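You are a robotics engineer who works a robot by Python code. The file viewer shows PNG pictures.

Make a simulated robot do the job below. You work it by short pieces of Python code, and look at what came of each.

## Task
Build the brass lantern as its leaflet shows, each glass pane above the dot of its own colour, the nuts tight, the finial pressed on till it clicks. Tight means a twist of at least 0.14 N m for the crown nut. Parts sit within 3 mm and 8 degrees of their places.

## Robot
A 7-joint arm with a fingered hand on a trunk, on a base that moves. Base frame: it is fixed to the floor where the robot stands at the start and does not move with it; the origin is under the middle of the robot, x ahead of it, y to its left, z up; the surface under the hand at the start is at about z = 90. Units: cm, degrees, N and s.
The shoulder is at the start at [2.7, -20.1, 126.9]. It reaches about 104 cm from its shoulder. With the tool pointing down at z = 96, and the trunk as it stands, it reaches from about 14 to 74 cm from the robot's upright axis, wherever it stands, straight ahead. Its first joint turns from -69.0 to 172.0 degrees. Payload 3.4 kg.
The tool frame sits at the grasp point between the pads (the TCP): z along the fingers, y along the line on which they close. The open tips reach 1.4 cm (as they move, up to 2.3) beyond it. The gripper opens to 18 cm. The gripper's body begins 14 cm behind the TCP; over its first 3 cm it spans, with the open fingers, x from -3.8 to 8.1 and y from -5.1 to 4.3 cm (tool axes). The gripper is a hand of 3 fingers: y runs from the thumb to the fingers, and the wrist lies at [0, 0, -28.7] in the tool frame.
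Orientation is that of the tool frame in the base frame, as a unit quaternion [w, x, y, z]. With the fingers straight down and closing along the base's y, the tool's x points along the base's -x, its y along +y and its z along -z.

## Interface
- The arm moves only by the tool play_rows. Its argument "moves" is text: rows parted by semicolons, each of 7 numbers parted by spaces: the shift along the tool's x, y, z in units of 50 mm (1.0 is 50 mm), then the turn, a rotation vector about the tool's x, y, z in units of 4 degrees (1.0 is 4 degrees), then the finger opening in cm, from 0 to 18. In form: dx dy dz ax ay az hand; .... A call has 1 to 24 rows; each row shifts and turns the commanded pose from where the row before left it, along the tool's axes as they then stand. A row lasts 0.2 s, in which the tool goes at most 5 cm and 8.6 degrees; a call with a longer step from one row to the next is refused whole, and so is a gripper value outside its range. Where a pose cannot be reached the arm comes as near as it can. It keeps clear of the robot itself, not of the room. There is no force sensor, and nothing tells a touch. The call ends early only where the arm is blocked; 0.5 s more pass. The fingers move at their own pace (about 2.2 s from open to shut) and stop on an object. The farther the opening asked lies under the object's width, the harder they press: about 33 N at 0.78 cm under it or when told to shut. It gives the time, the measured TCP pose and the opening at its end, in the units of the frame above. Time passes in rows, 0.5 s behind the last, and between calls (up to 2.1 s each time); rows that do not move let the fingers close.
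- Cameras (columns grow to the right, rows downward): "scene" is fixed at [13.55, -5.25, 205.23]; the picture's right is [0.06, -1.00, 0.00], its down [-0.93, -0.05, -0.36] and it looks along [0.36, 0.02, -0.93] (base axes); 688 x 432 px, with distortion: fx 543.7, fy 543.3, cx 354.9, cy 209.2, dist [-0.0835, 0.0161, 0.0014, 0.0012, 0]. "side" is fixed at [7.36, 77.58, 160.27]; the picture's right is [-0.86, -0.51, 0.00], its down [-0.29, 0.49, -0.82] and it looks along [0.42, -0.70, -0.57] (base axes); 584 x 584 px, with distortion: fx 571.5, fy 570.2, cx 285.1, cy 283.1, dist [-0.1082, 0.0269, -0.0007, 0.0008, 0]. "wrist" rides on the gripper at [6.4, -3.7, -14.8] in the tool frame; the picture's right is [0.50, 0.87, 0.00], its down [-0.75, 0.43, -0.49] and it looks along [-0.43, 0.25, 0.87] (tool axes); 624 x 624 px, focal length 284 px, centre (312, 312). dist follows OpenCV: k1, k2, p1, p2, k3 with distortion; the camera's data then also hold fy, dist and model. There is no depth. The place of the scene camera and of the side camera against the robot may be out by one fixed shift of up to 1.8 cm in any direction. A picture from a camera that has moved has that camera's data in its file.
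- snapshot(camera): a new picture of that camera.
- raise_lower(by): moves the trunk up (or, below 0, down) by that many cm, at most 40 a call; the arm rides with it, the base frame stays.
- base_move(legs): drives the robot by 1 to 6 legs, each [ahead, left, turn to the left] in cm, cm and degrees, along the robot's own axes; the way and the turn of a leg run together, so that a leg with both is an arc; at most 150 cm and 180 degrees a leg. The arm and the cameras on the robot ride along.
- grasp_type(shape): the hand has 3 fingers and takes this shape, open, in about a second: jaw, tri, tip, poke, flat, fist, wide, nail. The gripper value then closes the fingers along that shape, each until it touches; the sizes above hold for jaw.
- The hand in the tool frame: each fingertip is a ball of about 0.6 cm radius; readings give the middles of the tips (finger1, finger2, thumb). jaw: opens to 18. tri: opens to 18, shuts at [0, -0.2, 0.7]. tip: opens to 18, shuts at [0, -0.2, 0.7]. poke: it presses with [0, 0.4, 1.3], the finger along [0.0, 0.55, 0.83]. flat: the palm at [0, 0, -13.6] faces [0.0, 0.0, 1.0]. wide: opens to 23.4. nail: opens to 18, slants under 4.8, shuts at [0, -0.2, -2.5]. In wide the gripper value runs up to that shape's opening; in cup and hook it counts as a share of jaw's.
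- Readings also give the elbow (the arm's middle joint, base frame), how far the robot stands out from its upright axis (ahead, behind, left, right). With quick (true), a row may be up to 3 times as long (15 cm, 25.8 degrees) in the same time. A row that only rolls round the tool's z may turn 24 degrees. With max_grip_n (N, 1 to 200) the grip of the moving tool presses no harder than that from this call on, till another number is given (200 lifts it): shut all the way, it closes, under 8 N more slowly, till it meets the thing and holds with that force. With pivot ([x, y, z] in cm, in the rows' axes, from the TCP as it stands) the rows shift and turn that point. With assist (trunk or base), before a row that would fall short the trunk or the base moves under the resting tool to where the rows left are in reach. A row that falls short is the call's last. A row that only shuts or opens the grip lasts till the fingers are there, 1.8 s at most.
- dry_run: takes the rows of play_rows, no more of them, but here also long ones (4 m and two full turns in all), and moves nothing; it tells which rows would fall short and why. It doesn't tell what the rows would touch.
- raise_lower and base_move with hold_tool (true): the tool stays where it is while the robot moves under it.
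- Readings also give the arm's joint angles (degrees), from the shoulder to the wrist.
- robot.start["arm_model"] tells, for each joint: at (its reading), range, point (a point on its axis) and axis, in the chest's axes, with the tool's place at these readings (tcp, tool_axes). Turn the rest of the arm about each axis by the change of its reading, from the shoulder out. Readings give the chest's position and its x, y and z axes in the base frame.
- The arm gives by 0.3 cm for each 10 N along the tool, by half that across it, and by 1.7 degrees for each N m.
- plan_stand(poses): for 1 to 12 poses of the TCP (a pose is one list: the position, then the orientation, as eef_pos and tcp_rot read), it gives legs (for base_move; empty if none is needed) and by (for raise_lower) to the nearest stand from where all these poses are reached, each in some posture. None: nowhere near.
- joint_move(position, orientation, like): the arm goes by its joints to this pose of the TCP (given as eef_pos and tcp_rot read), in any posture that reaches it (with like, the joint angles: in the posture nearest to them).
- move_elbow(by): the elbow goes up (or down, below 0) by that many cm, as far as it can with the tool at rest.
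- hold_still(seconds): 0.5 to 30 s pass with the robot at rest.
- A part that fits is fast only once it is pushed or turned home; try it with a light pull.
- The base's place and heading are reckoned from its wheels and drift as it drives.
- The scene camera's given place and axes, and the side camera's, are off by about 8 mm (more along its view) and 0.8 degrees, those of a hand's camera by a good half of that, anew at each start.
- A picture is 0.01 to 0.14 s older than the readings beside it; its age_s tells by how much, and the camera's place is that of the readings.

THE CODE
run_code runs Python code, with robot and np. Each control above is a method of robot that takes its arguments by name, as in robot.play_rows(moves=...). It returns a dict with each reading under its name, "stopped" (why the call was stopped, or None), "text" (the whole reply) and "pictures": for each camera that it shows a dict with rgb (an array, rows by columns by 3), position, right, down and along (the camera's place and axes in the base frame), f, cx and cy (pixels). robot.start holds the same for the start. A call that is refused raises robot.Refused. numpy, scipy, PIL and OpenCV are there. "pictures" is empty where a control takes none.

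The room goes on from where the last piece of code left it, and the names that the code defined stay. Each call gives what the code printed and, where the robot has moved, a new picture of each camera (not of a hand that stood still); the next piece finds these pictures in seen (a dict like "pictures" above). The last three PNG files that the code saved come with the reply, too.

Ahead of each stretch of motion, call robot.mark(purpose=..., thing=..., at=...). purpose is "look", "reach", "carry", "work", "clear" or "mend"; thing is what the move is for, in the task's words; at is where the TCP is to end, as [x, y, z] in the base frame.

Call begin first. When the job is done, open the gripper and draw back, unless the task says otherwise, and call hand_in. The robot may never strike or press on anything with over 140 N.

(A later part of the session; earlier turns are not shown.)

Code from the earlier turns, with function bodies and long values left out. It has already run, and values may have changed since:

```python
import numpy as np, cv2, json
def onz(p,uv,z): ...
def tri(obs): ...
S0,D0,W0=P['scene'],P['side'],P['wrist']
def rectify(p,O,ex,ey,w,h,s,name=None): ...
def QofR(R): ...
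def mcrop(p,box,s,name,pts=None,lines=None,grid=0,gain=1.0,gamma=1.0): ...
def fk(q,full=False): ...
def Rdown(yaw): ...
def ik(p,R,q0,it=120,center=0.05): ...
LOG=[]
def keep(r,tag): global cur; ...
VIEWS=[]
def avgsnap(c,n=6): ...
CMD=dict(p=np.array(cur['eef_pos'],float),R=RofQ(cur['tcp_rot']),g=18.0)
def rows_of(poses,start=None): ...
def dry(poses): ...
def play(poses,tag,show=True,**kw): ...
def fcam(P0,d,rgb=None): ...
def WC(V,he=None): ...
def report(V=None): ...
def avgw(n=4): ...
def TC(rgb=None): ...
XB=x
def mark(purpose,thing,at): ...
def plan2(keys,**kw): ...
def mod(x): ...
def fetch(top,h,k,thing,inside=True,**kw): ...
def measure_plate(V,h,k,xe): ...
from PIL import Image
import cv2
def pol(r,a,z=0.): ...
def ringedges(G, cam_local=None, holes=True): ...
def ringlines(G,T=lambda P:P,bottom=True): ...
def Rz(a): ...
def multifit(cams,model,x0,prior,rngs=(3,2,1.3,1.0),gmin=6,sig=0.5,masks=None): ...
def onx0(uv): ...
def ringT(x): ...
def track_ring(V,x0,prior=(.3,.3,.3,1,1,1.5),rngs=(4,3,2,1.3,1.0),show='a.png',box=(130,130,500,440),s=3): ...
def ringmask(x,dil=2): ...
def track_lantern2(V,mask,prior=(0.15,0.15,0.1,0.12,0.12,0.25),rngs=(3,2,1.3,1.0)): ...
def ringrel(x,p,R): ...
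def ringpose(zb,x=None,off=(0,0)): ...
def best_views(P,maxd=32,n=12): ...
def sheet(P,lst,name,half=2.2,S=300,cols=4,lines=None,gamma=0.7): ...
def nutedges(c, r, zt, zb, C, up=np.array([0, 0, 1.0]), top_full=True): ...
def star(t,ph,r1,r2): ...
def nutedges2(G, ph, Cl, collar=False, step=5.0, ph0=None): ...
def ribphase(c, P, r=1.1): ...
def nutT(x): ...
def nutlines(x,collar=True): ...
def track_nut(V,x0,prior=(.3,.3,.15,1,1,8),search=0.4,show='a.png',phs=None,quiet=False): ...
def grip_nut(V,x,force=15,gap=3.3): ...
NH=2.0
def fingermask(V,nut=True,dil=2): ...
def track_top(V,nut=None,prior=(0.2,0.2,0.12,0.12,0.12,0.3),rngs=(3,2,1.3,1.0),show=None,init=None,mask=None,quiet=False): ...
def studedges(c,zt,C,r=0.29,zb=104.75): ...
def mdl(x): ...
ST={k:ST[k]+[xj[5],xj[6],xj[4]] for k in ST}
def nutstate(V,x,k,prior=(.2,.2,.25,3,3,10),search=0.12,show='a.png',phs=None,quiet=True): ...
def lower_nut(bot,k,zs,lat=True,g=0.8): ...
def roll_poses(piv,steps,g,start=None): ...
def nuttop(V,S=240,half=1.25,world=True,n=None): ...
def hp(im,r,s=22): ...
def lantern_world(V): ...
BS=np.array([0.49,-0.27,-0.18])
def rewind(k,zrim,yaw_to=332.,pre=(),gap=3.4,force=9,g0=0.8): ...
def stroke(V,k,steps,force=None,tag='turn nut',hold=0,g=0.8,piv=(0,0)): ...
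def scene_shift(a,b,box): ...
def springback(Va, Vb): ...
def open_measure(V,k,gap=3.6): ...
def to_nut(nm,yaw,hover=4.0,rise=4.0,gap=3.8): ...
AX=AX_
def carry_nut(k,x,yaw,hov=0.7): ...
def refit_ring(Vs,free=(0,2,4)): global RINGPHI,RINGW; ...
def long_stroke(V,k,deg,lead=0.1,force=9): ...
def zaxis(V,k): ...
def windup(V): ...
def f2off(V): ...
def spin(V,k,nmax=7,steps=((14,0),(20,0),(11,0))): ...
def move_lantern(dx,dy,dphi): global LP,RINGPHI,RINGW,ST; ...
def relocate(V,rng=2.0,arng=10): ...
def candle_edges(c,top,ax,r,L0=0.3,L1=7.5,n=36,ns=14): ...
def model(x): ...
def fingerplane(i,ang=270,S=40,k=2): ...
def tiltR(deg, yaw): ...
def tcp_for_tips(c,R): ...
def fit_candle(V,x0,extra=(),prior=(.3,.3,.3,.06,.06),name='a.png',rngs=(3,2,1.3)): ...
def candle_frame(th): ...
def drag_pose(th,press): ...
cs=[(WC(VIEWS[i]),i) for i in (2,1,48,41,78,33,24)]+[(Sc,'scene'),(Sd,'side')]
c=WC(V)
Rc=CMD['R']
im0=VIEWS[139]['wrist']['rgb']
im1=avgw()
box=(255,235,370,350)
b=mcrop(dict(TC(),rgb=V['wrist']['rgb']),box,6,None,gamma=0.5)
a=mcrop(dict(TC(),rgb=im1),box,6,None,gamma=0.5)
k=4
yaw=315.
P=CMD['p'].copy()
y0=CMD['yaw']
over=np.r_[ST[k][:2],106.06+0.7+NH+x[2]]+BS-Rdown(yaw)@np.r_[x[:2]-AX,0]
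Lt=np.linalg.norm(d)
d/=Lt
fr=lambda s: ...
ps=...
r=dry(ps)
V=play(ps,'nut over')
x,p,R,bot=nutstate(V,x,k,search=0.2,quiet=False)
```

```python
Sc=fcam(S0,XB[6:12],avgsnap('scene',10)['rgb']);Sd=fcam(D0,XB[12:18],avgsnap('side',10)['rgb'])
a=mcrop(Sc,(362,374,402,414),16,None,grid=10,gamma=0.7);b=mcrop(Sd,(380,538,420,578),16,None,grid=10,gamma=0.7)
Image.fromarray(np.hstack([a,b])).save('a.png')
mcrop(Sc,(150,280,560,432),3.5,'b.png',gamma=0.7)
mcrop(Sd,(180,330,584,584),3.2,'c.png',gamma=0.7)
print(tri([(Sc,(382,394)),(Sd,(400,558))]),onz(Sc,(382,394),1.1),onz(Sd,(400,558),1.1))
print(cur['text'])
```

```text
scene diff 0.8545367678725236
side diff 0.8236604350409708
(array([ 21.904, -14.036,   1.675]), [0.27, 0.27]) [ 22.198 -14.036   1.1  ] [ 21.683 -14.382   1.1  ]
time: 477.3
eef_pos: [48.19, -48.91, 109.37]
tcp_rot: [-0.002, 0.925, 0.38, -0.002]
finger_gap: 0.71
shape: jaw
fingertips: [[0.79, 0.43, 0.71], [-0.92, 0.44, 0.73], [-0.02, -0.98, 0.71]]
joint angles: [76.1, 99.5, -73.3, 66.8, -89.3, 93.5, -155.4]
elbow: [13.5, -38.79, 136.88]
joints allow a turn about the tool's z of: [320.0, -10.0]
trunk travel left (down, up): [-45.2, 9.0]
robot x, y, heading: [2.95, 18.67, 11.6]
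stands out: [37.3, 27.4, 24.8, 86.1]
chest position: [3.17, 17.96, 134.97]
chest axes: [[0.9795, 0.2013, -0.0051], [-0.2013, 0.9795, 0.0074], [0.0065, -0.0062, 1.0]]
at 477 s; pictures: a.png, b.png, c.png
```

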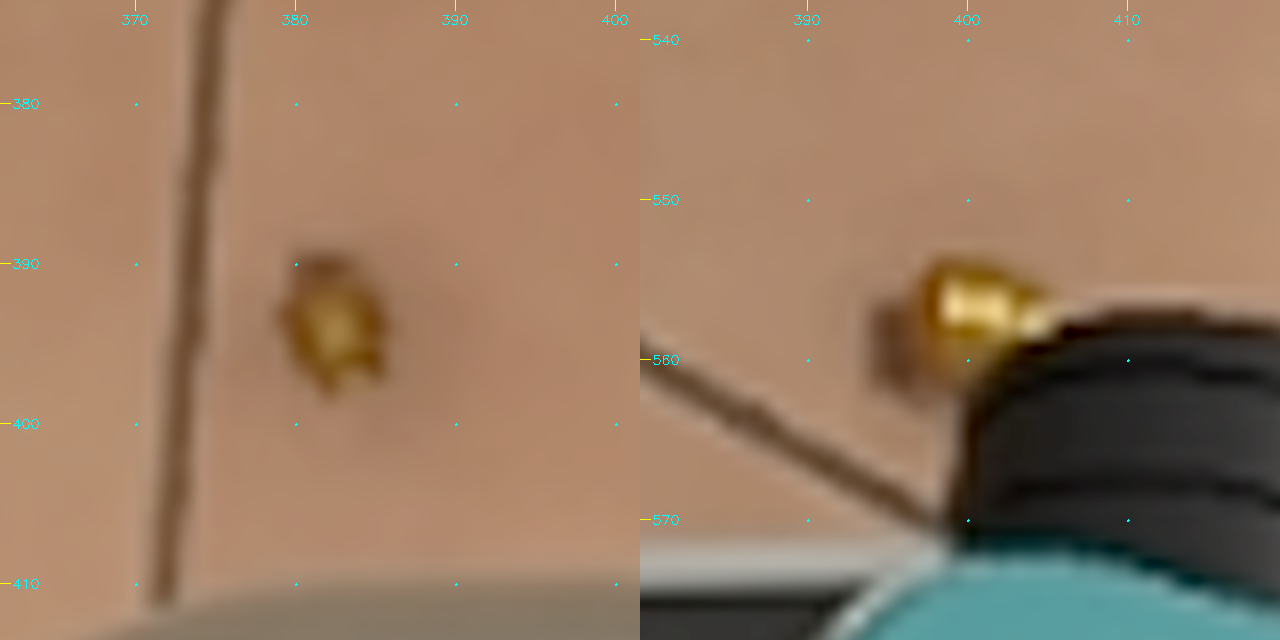

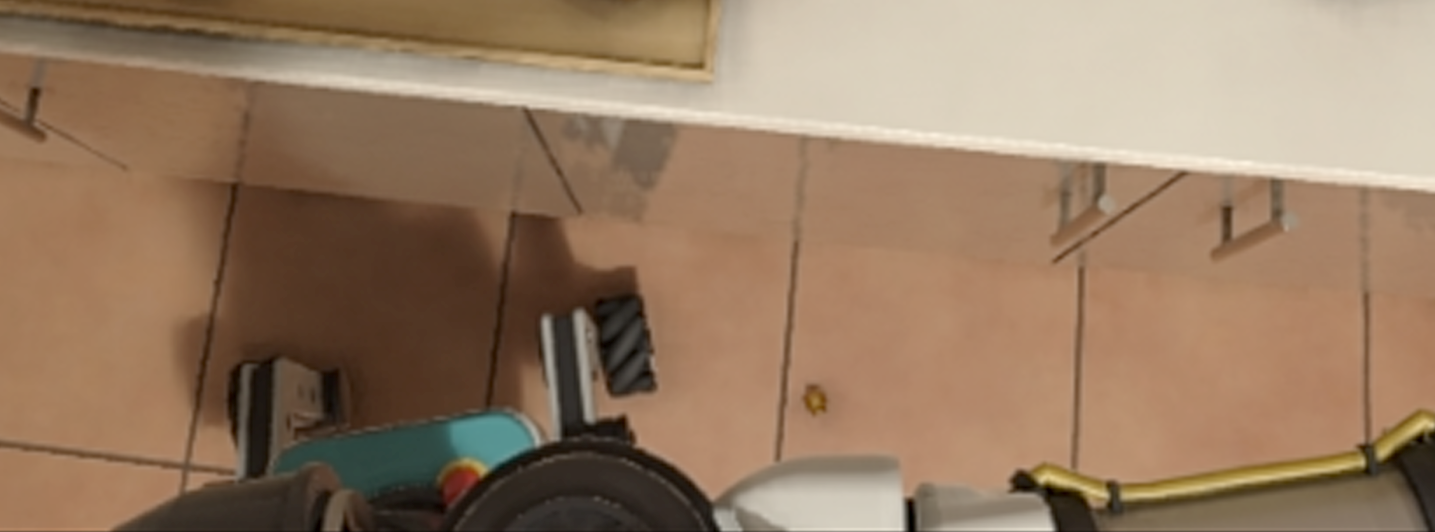

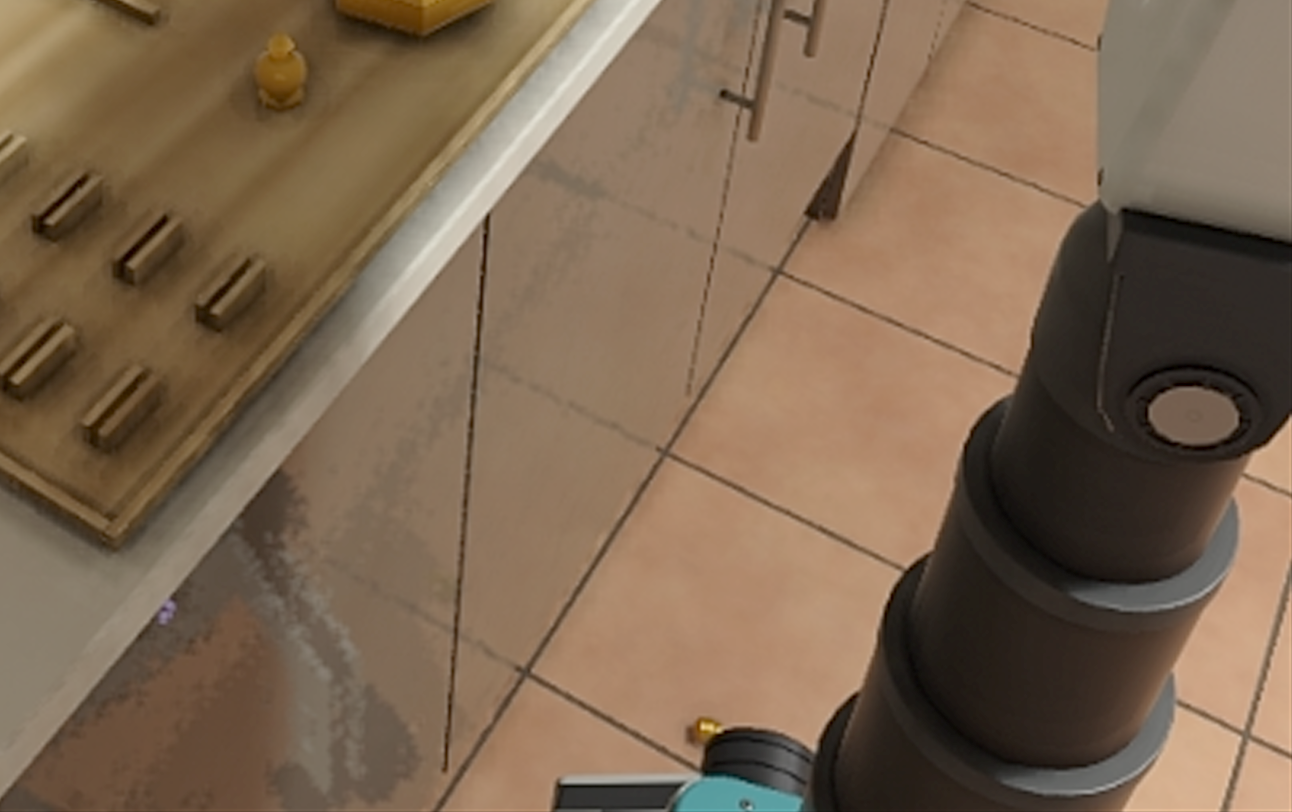

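```python
tag,r=LOG[-2];print(tag,r['time'],r['eef_pos'],r['finger_gap'],r['fingertips'],list(r['pictures']))
pp=r['pictures']
ims=[np.asarray(pp[k]['rgb']) for k in pp]
H_=624;Image.fromarray(np.hstack([cv2.resize(im,(int(im.shape[1]*H_/im.shape[0]),H_)) for im in ims])).save('a.png')
pre=VIEWS[-2]
old=[v for v in VIEWS if v['tag']=='right candle'][0]
a=mcrop(dict(Sc,rgb=old['scene']['rgb']),(250,215,375,310),6,None);b=mcrop(Sc,(250,215,375,310),6,None)
c=mcrop(dict(Sd,rgb=old['side']['rgb']),(245,280,370,375),6,None);d_=mcrop(Sd,(245,280,370,375),6,None)
Image.fromarray(np.vstack([np.hstack([a,b]),np.hstack([c,d_])])).save('b.png')
```

```text
nut over 474.0 [45.0, -5.53, 109.43] 1.05 [[0.78, 0.34, 0.58], [-0.63, 0.41, 0.61], [0.04, -1.12, 0.7]] []
Traceback (most recent call last):
  File "code167", line 5, in <module>
    H_=624;Image.fromarray(np.hstack([cv2.resize(im,(int(im.shape[1]*H_/im.shape[0]),H_)) for im in ims])).save('a.png')
                           ~~~~~~~~~^^^^^^^^^^^^^^^^^^^^^^^^^^^^^^^^^^^^^^^^^^^^^^^^^^^^^^^^^^^^^^^^^^^^^
ValueError: need at least one array to concatenate
at 477 s; pictures: none, as the robot has not moved
```

```python
print([(i,v['tag'],[k for k in('scene','side') if k in v]) for i,v in enumerate(VIEWS) if i>163])
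print([ (t,list(r['pictures'])) for t,r in LOG[-8:]])
```

```text
[(164, 'lift off', []), (165, 'over candle', []), (166, 'touch candle', []), (167, 'right candle', []), (168, 'pre nut C', []), (169, 'at nut', []), (170, 'grip nut', []), (171, 'lift nut', []), (172, 'nut over', [])]
[('touch candle', []), ('right candle', []), ('pre nut C', []), ('at nut', []), ('grip nut', []), ('lift nut', []), ('nut over', []), ('nut over', [])]
at 477 s; pictures: none, as the robot has not moved
```

```python
oldS=[c for c,l in cs if l=='scene'][0];oldD=[c for c,l in cs if l=='side'][0]
a=mcrop(oldS,(250,215,375,310),6,None);b=mcrop(Sc,(250,215,375,310),6,None)
c=mcrop(oldD,(245,280,370,375),6,None);d_=mcrop(Sd,(245,280,370,375),6,None)
Image.fromarray(np.vstack([np.hstack([a,b]),np.hstack([c,d_])])).save('b.png')
def diffim(A,B): return np.clip(128+3*(A['rgb'].astype(float)-B['rgb']),0,255).astype(np.uint8)
Image.fromarray(cv2.resize(diffim(Sc,oldS)[120:320,130:390],None,fx=4,fy=4,interpolation=cv2.INTER_CUBIC)).save('a.png')
print(robot.start['arm_model']);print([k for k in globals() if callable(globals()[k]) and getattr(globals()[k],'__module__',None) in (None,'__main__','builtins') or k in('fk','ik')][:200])
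```

```text
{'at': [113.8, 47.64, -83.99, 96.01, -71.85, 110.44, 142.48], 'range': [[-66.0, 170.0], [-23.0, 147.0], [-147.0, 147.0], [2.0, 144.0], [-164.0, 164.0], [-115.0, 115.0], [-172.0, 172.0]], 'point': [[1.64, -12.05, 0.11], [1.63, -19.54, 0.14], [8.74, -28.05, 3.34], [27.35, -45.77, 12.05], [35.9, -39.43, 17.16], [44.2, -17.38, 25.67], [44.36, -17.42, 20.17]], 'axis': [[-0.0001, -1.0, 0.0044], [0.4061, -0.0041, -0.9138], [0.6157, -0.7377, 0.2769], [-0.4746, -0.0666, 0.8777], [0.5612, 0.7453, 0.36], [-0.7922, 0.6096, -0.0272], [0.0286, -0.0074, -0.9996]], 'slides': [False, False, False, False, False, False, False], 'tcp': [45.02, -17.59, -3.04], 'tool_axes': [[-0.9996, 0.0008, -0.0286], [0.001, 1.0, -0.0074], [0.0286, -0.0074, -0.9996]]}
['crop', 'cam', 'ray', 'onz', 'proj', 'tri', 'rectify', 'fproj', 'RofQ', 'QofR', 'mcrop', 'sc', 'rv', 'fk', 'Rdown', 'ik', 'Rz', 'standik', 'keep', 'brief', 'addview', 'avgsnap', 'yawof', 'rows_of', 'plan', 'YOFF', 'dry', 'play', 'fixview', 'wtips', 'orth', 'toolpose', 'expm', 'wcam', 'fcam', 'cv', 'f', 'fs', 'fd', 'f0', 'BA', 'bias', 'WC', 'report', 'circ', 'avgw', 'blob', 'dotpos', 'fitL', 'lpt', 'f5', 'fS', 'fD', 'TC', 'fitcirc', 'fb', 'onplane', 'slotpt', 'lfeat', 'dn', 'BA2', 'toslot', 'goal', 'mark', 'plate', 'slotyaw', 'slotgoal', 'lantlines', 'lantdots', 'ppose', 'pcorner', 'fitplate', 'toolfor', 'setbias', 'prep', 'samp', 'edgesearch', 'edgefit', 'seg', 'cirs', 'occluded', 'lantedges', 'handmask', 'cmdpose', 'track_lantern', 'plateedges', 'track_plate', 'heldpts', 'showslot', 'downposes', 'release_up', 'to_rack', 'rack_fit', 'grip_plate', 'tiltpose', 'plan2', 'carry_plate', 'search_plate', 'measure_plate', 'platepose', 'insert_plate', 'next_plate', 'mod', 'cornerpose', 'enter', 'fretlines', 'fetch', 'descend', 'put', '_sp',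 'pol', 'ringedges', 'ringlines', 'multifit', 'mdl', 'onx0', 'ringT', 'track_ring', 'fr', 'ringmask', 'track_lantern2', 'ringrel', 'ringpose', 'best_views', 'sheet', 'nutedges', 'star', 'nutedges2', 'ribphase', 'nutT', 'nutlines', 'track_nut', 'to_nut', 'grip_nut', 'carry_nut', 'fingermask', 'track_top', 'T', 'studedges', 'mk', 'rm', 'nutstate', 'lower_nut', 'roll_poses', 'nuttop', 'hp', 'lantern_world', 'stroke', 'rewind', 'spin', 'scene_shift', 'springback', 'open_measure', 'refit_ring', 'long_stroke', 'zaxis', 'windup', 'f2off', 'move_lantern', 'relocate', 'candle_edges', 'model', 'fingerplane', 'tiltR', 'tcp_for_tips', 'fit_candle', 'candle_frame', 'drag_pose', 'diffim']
at 477 s; pictures: b.png, a.png
```

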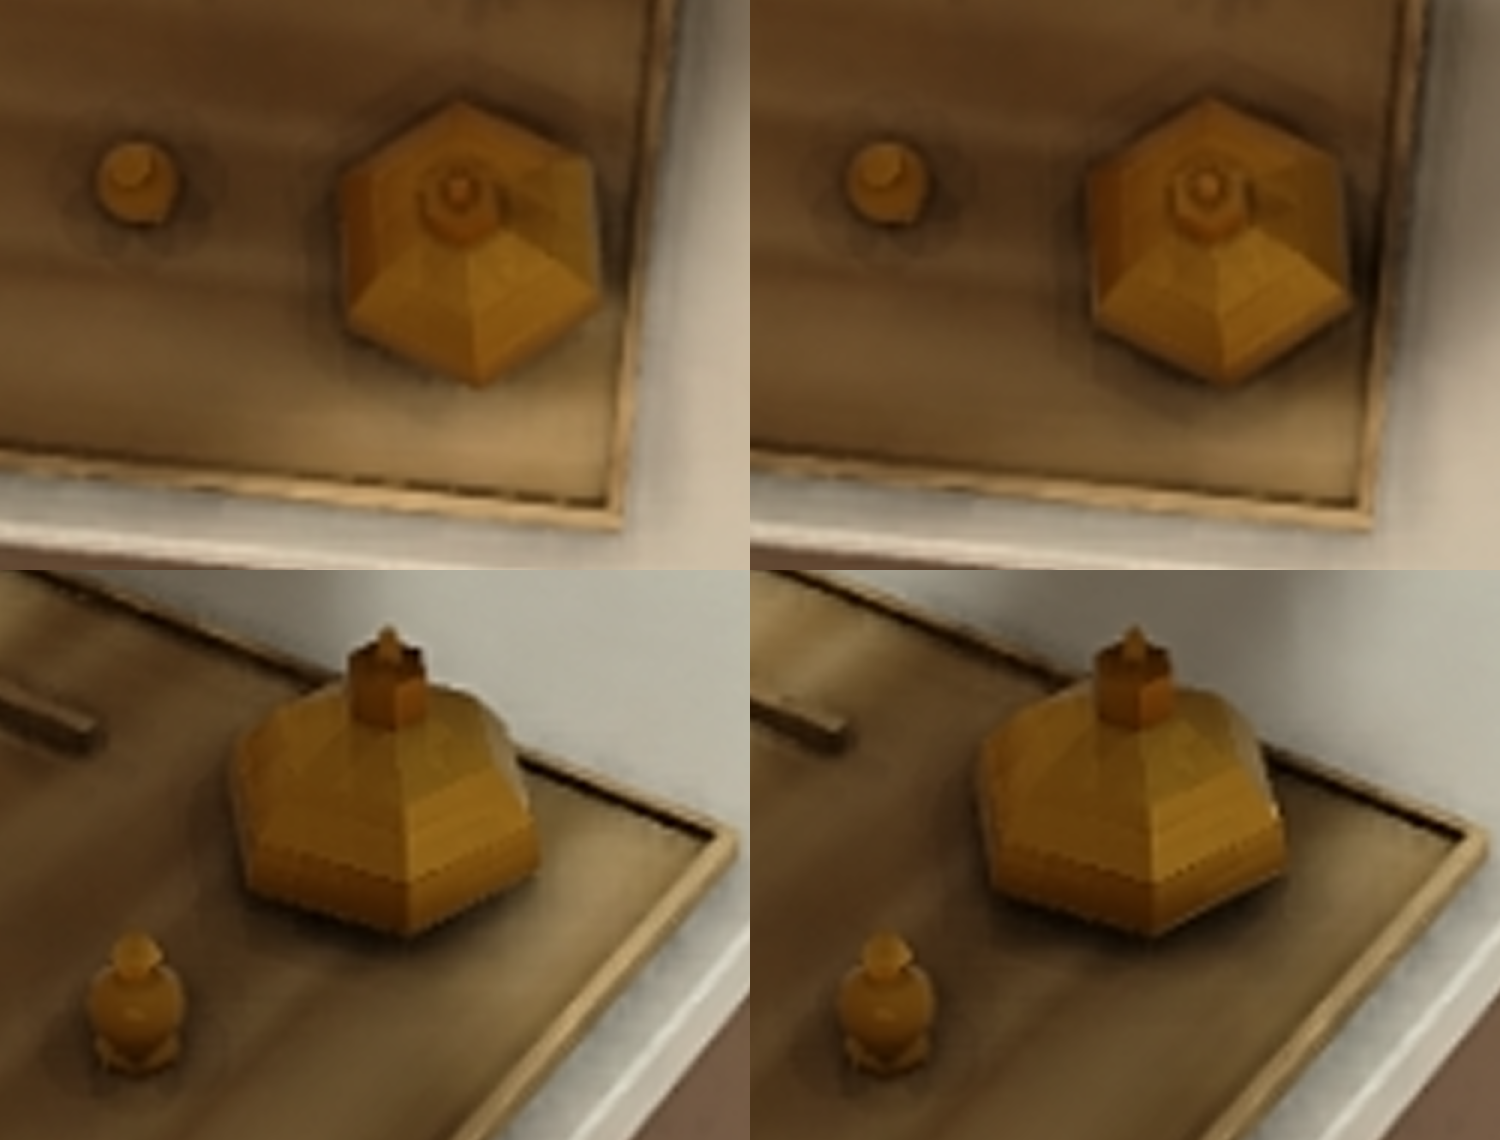

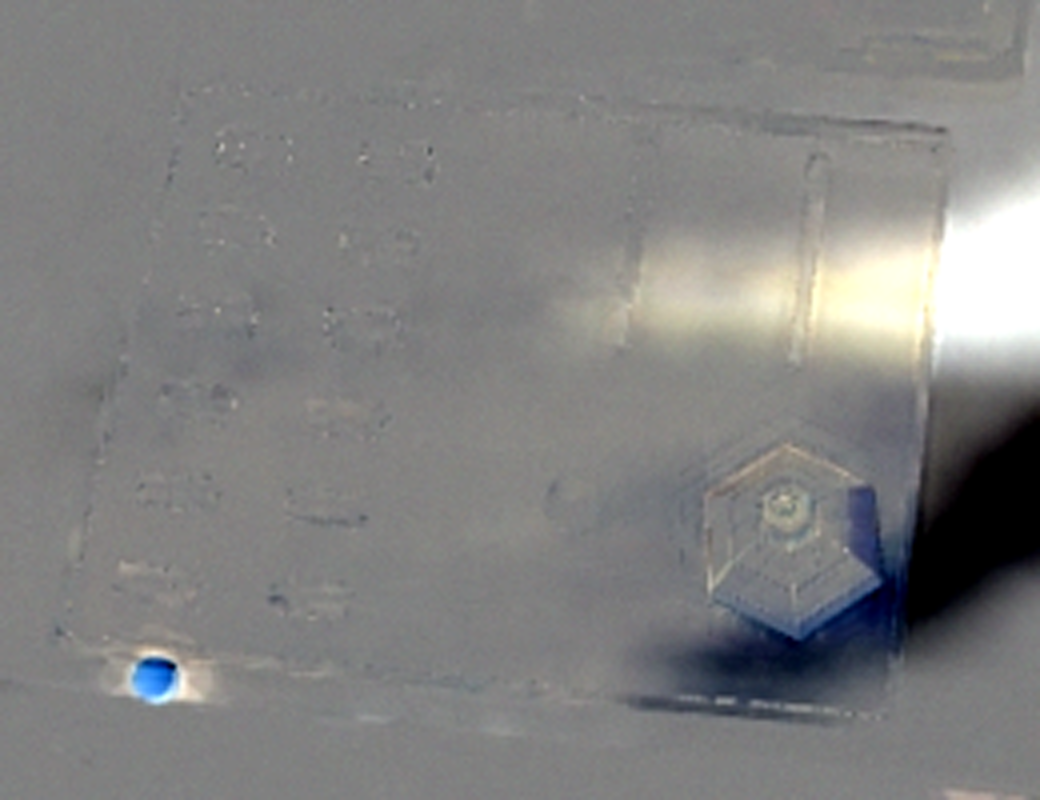

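```python
import time
for yaw in (90,-30,210):
    r=robot.plan_stand(poses=[[22,-14.1,1.5]+list(QofR(Rdown(yaw)))]);print(yaw,r['text'])
print(robot.start['text'][:1500])
```

```text
90 legs: [[0.0, -7.5, 0.0]]
by: -40.0
-30 legs: [[0.0, -7.5, 0.0]]
by: -40.0
210 legs: [[0.0, -7.5, 0.0]]
by: -40.0
time: 0.0
eef_pos: [46.25, -18.66, 122.28]
tcp_rot: [-0.001, 0.0, 1.0, 0.001]
finger_gap: 17.97
shape: jaw
fingertips: [[8.31, 4.78, 0.71], [-8.29, 4.78, 0.71], [-0.01, -9.61, 0.7]]
joint angles: [113.8, 47.6, -84.0, 96.0, -71.9, 110.4, 142.5]
elbow: [28.54, -46.48, 137.79]
trunk travel left (down, up): [-37.5, 16.7]
robot x, y, heading: [-0.27, 0.15, -0.1]
stands out: [57.1, 25.5, 23.7, 54.6]
chest position: [1.03, -0.52, 126.84]
chest axes: [[0.9996, 0.0001, -0.0268], [0.0, 1.0, 0.0044], [0.0268, -0.0044, 0.9996]]
at 477 s; pictures: scene, wrist, side
```

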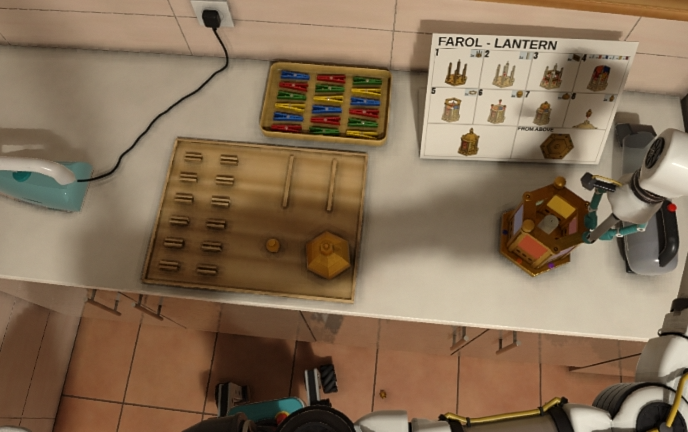

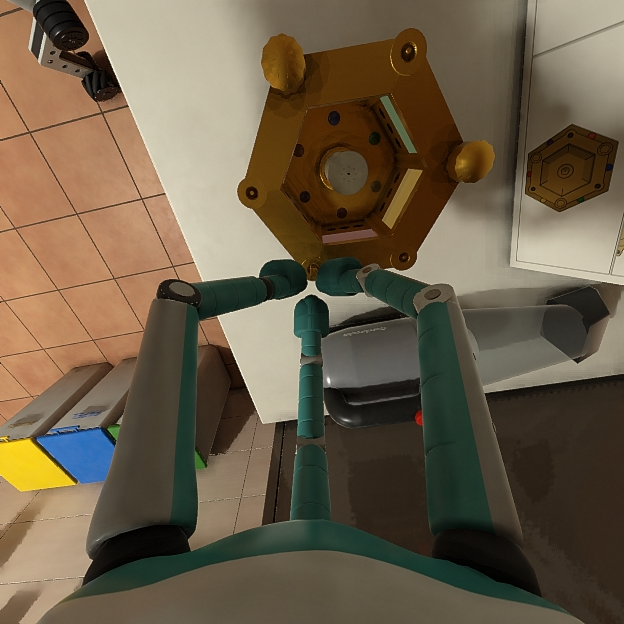

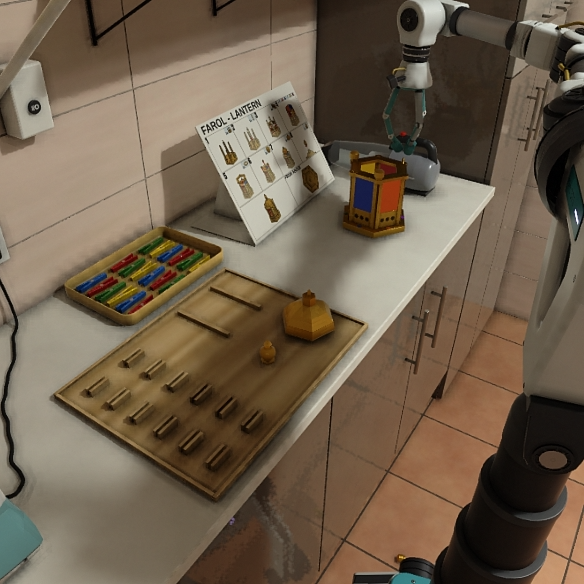

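```python
def rob2w(x,y): return (Rz(11.6)@[x,y,0])[:2]+[2.95,18.67]
for z in (1.5,8,15,25,40):
    out=[]
    for (x_,y_) in [(12,-36),(0,-36),(-15,-36),(25,-36),(40,-20),(55,-20),(12,-50)]:
        r=robot.plan_stand(poses=[list(np.r_[rob2w(x_,y_),z])+list(QofR(Rdown(90)))]);out.append(((x_,y_),r['text'].replace('\n',' ').replace('legs: ','')))
    print(z,out)
```

```text
1.5 [((12, -36), '[[0.0, -7.5, 0.0]] by: -40.0'), ((0, -36), '[[-7.5, -7.5, 0.0]] by: -40.0'), ((-15, -36), '[[-22.5, -7.5, 0.0]] by: -40.0'), ((25, -36), '[[0.0, -7.5, 0.0]] by: -40.0'), ((40, -20), '[[7.5, 7.5, 0.0]] by: -40.0'), ((55, -20), '[[7.5, 7.5, 0.0]] by: -40.0'), ((12, -50), '[[0.0, -22.5, 0.0]] by: -40.0')]
8 [((12, -36), '[] by: -40.0'), ((0, -36), '[] by: -40.0'), ((-15, -36), '[[-15.0, -7.5, 0.0]] by: -40.0'), ((25, -36), '[] by: -40.0'), ((40, -20), '[[7.5, 7.5, 0.0]] by: -40.0'), ((55, -20), '[[7.5, 7.5, 0.0]] by: -40.0'), ((12, -50), '[[0.0, -15.0, 0.0]] by: -40.0')]
15 [((12, -36), '[] by: -40.0'), ((0, -36), '[] by: -40.0'), ((-15, -36), '[] by: -40.0'), ((25, -36), '[] by: -40.0'), ((40, -20), '[] by: -40.0'), ((55, -20), '[[7.5, 7.5, 0.0]] by: -40.0'), ((12, -50), '[] by: -40.0')]
25 [((12, -36), '[] by: -30.0'), ((0, -36), '[] by: -30.0'), ((-15, -36), '[] by: -30.0'), ((25, -36), '[] by: -30.0'), ((40, -20), '[] by: -30.0'), ((55, -20), '[] by: -40.0'), ((12, -50), '[] by: -30.0')]
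40 [((12, -36), '[] by: -10.0'), ((0, -36), '[] by: -10.0'), ((-15, -36), '[] by: -10.0'), ((25, -36), '[] by: -20.0'), ((40, -20), '[] by: -20.0'), ((55, -20), '[] by: -30.0'), ((12, -50), '[] by: -20.0')]
at 477 s; pictures: scene, wrist, side
```

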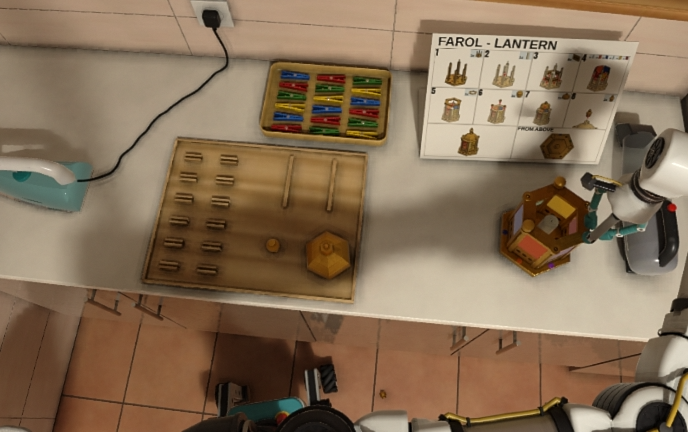

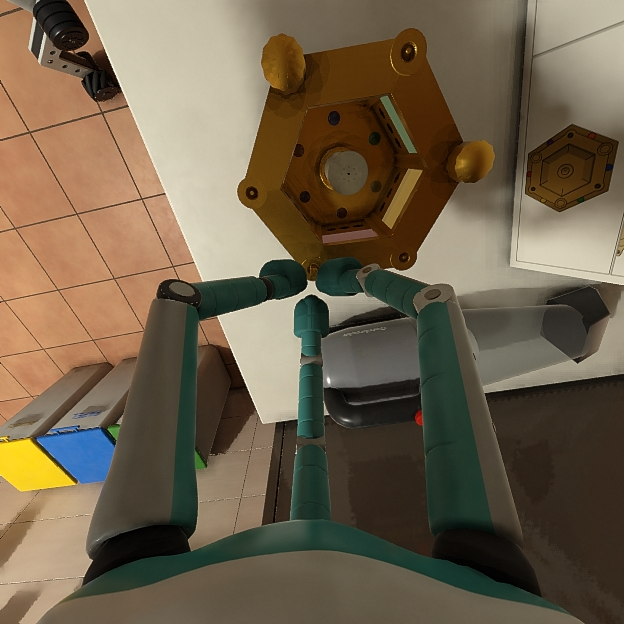

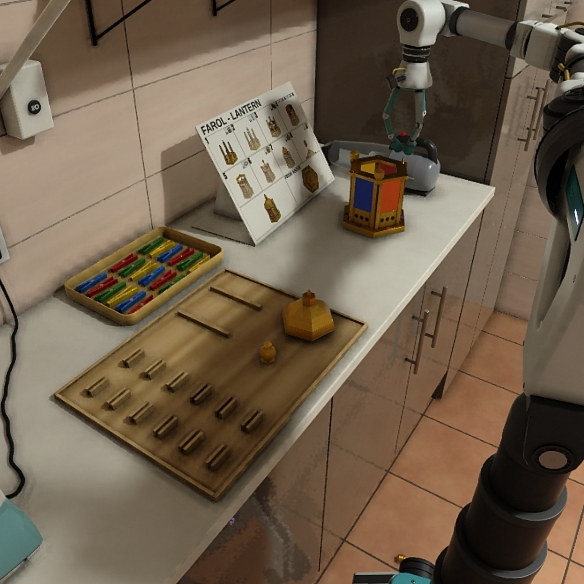

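```python
t0=time.time()
def ps_(x_,y_,z,R=None):
    r=robot.plan_stand(poses=[list(np.r_[rob2w(x_,y_),z])+list(QofR(Rdown(90) if R is None else R))]);return r.get('legs'),r.get('by')
for z in (1.5,12,22,32,45):
    print('z',z)
    for y_ in (-28,-36,-46):
        row=[]
        for x_ in (-30,-20,-10,0,10,20,30,40,50,60):
            l,b=ps_(x_,y_,z);row.append('%5s'%(('%d'%b) if not l and b is not None else '.'))
        print('   y',y_,''.join(row))
    if time.time()-t0>100: break
print(time.time()-t0)
```

```text
z 1.5
   y -28     .    .    .    .  -40  -40  -40  -40    .    .
   y -36     .    .    .    .    .    .    .    .    .    .
   y -46     .    .    .    .    .    .    .    .    .    .
z 12
   y -28     .    .  -40  -40  -40  -40  -40  -40    .    .
   y -36     .    .  -40  -40  -40  -40  -40  -40    .    .
   y -46     .    .    .  -40  -40  -40  -40    .    .    .
z 22
   y -28     .  -40  -30  -30  -30  -30  -30  -40  -40    .
   y -36     .  -40  -30  -30  -30  -30  -30  -40  -40    .
   y -46     .    .  -40  -30  -30  -30  -40  -40  -40    .
z 32
   y -28   -30  -20  -20  -20  -20  -20  -20  -30  -30  -40
   y -36   -40  -30  -20  -20  -20  -20  -30  -30  -40  -40
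   y -46     .  -30  -30  -20  -20  -30  -30  -30  -40    .
z 45
   y -28   -20  -10  -10  -10  -10  -10  -10  -20  -20  -30
   y -36   -20  -10  -10  -10  -10  -10  -10  -20  -30  -30
   y -46   -20  -20  -10  -10  -10  -10  -20  -20  -30  -40
23.749112129211426
at 477 s; pictures: scene, wrist, side
```

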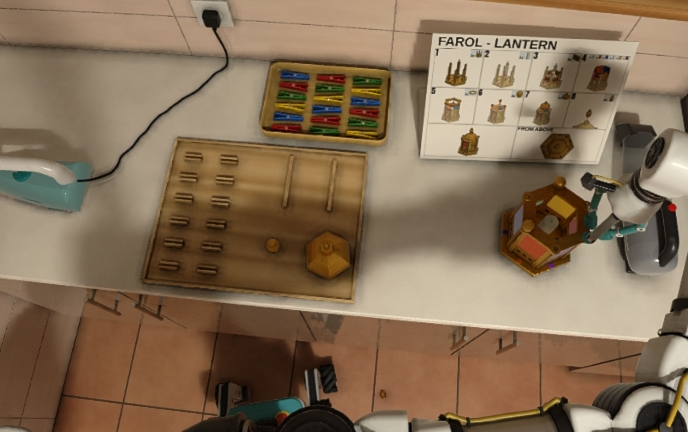

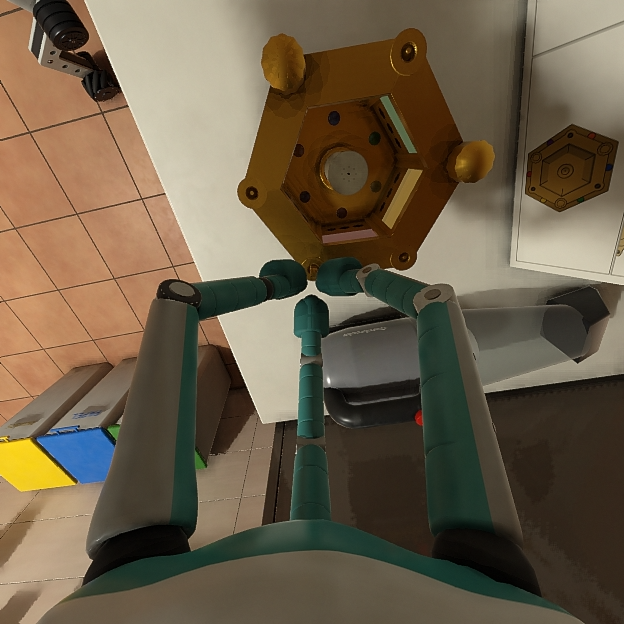

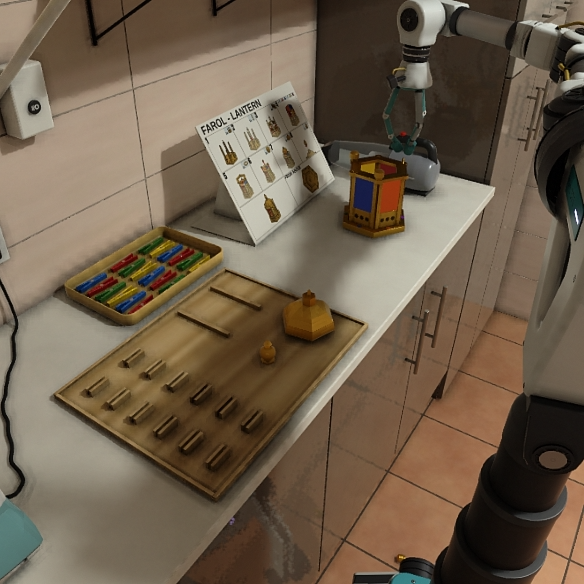

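```python
def floormap(c,S=3.2,x0=60,y0=120,w=260,h=220):
    im=rectify(c,np.array([x0,y0,0.]),np.array([0,-1.,0]),np.array([-1.,0,0]),w,h,S).copy()
    u,v=np.meshgrid(np.arange(im.shape[1])/S,np.arange(im.shape[0])/S);X=np.stack([x0-v,y0-u,0*u],-1)
    im[((X-np.array(c['position']))@np.array(c['along']))<10]=0
    for x_ in range(-160,61,20):
        for y_ in range(-140,121,20):
            cv2.circle(im,(int((y0-y_)*S),int((x0-x_)*S)),2,(0,255,255),-1)
        cv2.putText(im,str(x_),(2,int((x0-x_)*S)),0,0.45,(0,255,255),1)
    for y_ in range(-140,121,20): cv2.putText(im,str(y_),(int((y0-y_)*S),12),0,0.45,(0,255,255),1)
    cv2.circle(im,(int((y0+14.1)*S),int((x0-22)*S)),5,(255,0,255),1)
    return im
ims=[floormap(WC(VIEWS[i])) for i in (168,172,78,33)]
Image.fromarray(np.vstack([np.hstack(ims[:2]),np.hstack(ims[2:])])).save('a.png')
q=np.array(cur['joint angles']);
for q4 in (2,10,20,30,45,60):
    qq=q.copy();qq[3]=q4;_,_,pts,_=fk(qq,True);print(q4,np.linalg.norm(pts[5]-pts[1]).round(1))
for zt in (60,50,44,40,36):
    ps=[(np.array([48.,-49,114]),CMD['R'],0.8),(np.array([24.,-32,114]),Rdown(260),0.8),(np.array([20.,-20,85]),Rdown(200),0.8),(np.array([20.,-18,zt]),Rdown(200),0.8)]
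    rows,_,_=rows_of(ps);print(zt,robot.dry_run(moves='; '.join(rows))['text'][:500])
```

```text
2 74.3
10 74.0
20 73.1
30 71.7
45 68.5
60 64.1
60 every row is in reach
fingertips at the last pose, as now bent (base frame): [[19.5, -18.5, 59.4], [18.9, -16.9, 59.4], [20.6, -17.3, 59.4]]
50 every row is in reach
fingertips at the last pose, as now bent (base frame): [[19.5, -18.5, 49.4], [18.9, -16.9, 49.4], [20.7, -17.3, 49.4]]
44 every row is in reach
fingertips at the last pose, as now bent (base frame): [[19.5, -18.5, 43.4], [18.9, -16.9, 43.4], [20.7, -17.3, 43.4]]
40 every row is in reach
fingertips at the last pose, as now bent (base frame): [[19.5, -18.5, 39.4], [18.9, -16.9, 39.4], [20.7, -17.3, 39.4]]
36 every row is in reach
fingertips at the last pose, as now bent (base frame): [[19.5, -18.5, 35.4], [18.9, -16.9, 35.4], [20.7, -17.3, 35.4]]
at 477 s; pictures: scene, wrist, side, a.png
```

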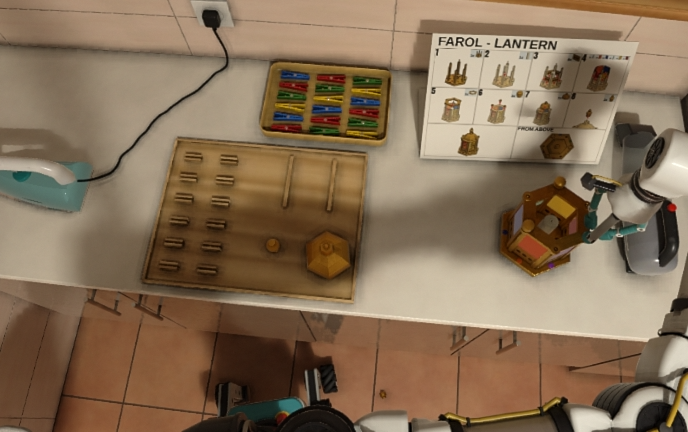

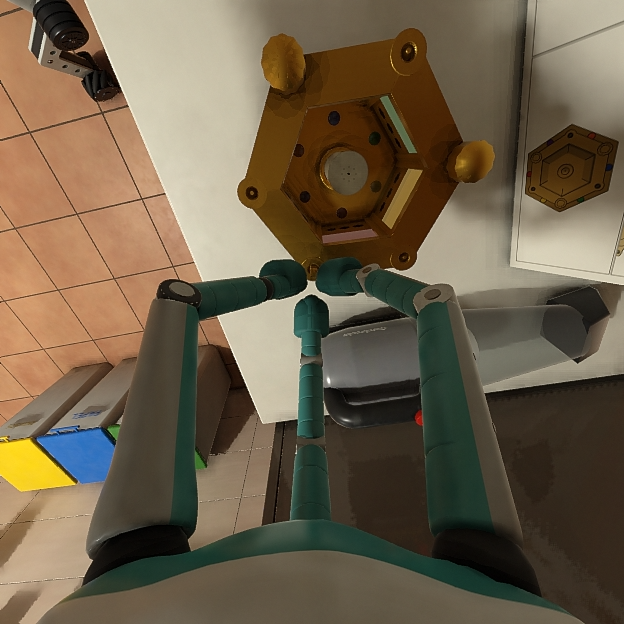

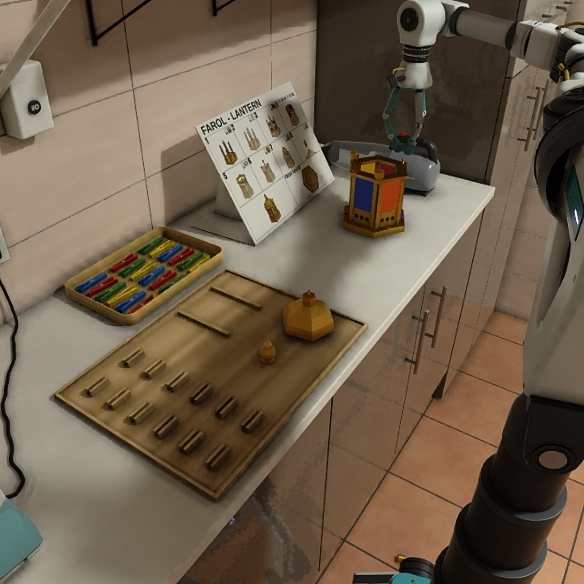

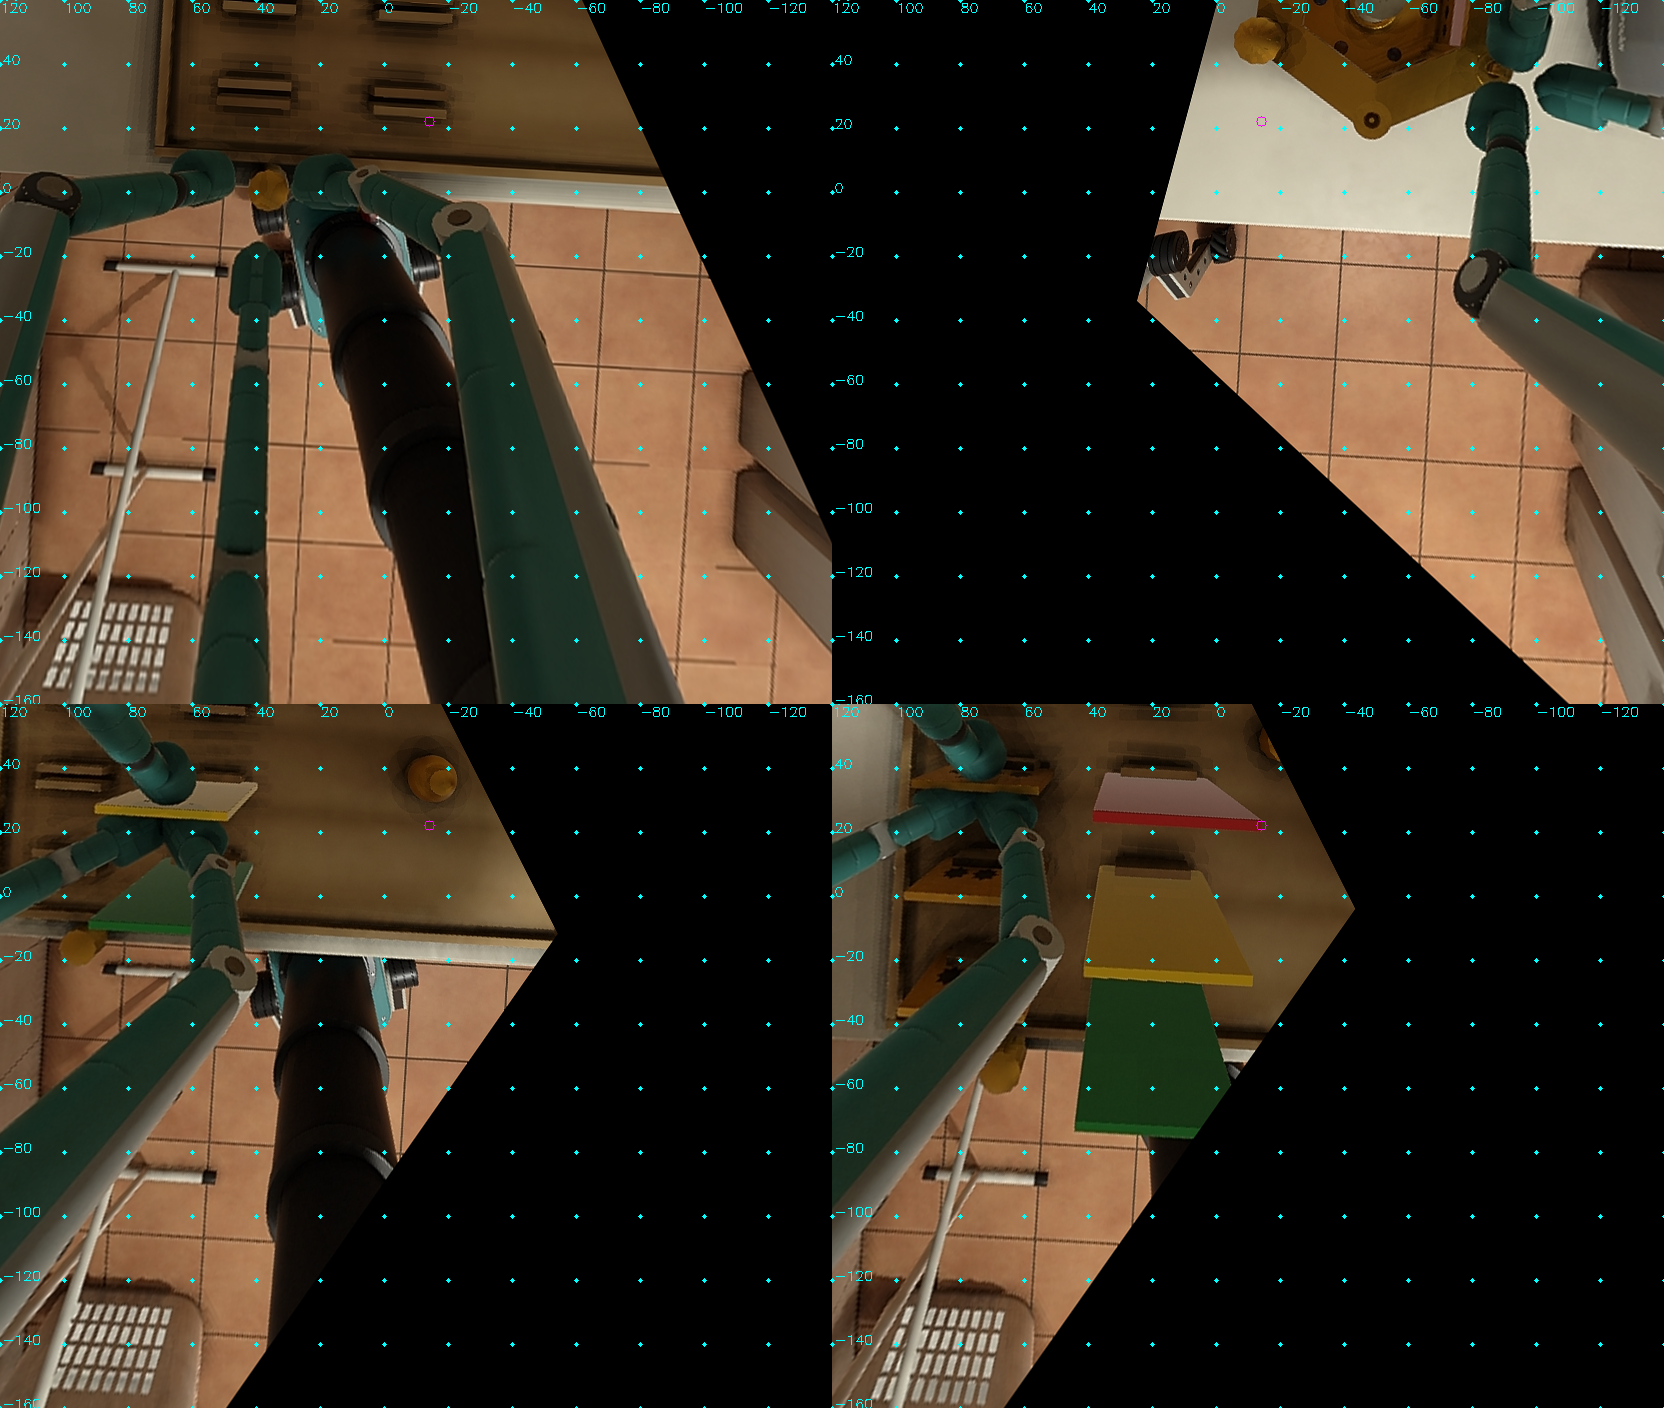

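```python
def chest(r=None):
    r=r or cur;return np.array(r['chest position']),np.array(r['chest axes']).T
def edge_x(y): return 37.1+0.0507*(y-35.4)
def simulate(ps,r=None,center=0.05,every=2,q=None,ch=None):
    r=r or cur;Cp,Cr=ch or chest(r);q=np.array(r['joint angles']) if q is None else q;out=[]
    for i,(p,R,g) in enumerate(ps):
        q,e=ik(Cr.T@(p-Cp),Cr.T@R,q,it=25,center=center);_,_,pts,_=fk(q,True);pw=pts@Cr.T+Cp;out.append((q.copy(),pw,e))
        if every and (i%every==0 or i==len(ps)-1): print(np.round(p,0),'elbow',pw[3].round(0),'wrist',pw[5].round(0),'q',q.round(0),'err %.2f'%e)
    return out
P=CMD['p'].copy();y0=CMD['yaw'];print(P,y0)
for yf in (199,):
    ps=plan2([(P+[-1.5,0,3.5],y0-4,None,0.8,3.5),(np.array([27.,-36,111]),y0-45,None,1.5),(np.array([19.,-27,97]),y0-70,None,2.5),(np.array([20.,-18,70]),yf+15,None,3.6),(np.array([21.5,-14.5,47]),yf,None,3.6)],blend=4,v=4.7,w=8.4,acc=1.6)
    out=simulate(ps);r=dry(ps)
```

```text
[ 48.625 -49.305 109.32 ] 315.0
[ 48. -49. 110.] elbow [ 14. -39. 137.] wrist [ 48. -49. 139.] q [  75.   99.  -71.   65.  -90.   94. -156.] err 0.00
[ 43. -47. 112.] elbow [  8. -39. 139.] wrist [ 43. -47. 141.] q [  71.  108.  -70.   78.  -85.   93. -140.] err 0.00
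[ 35. -42. 112.] elbow [ -0. -38. 142.] wrist [ 35. -42. 140.] q [  68.  122.  -74.   97.  -79.   86. -119.] err 0.00
[ 28. -37. 111.] elbow [ -7. -35. 145.] wrist [ 28. -37. 140.] q [  68.  134.  -78.  113.  -77.   80. -101.] err 0.00
[ 23. -32. 105.] elbow [-10. -33. 146.] wrist [ 23. -32. 133.] q [ 67. 139. -88. 124. -83.  69. -83.] err 0.00
[ 20. -28.  98.] elbow [ -9. -33. 147.] wrist [ 20. -28. 127.] q [  63.  139. -100.  132.  -93.   56.  -63.] err 0.00
[ 19. -24.  89.] elbow [ -2. -37. 144.] wrist [ 19. -24. 118.] q [  61.  126. -111.  131. -109.   46.  -35.] err 0.00
[ 20. -22.  81.] elbow [  7. -39. 138.] wrist [ 20. -22. 110.] q [  62.  109. -122.  126. -126.   40.   -3.] err 0.00
[ 20. -19.  72.] elbow [ 18. -38. 131.] wrist [ 20. -19. 101.] q [  55.   88. -124.  119. -143.   36.   35.] err 0.00
[ 20. -17.  63.] elbow [ 23. -35. 123.] wrist [ 20. -17.  92.] q [  37.   74. -112.  106. -150.   33.   52.] err 0.00
[ 21. -16.  54.] elbow [ 23. -31. 116.] wrist [ 21. -16.  83.] q [  24.   62. -101.   89. -149.   29.   55.] err 0.00
[ 21. -15.  48.] elbow [ 22. -28. 110.] wrist [ 21. -15.  77.] q [  17.   53.  -94.   73. -143.   24.   50.] err 0.00
[ 21. -14.  47.] elbow [ 21. -27. 109.] wrist [ 21. -14.  76.] q [  16.   52.  -92.   70. -142.   23.   48.] err 0.00
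24 rows; dry: every row is in reach
fingertips at the last pose, as now bent (base frame): [[21.1, -15.0, 46.4], [20.5, -13.4, 46.4], [22.2, -13.8, 46.4]]
at 477 s; pictures: scene, wrist, side
```

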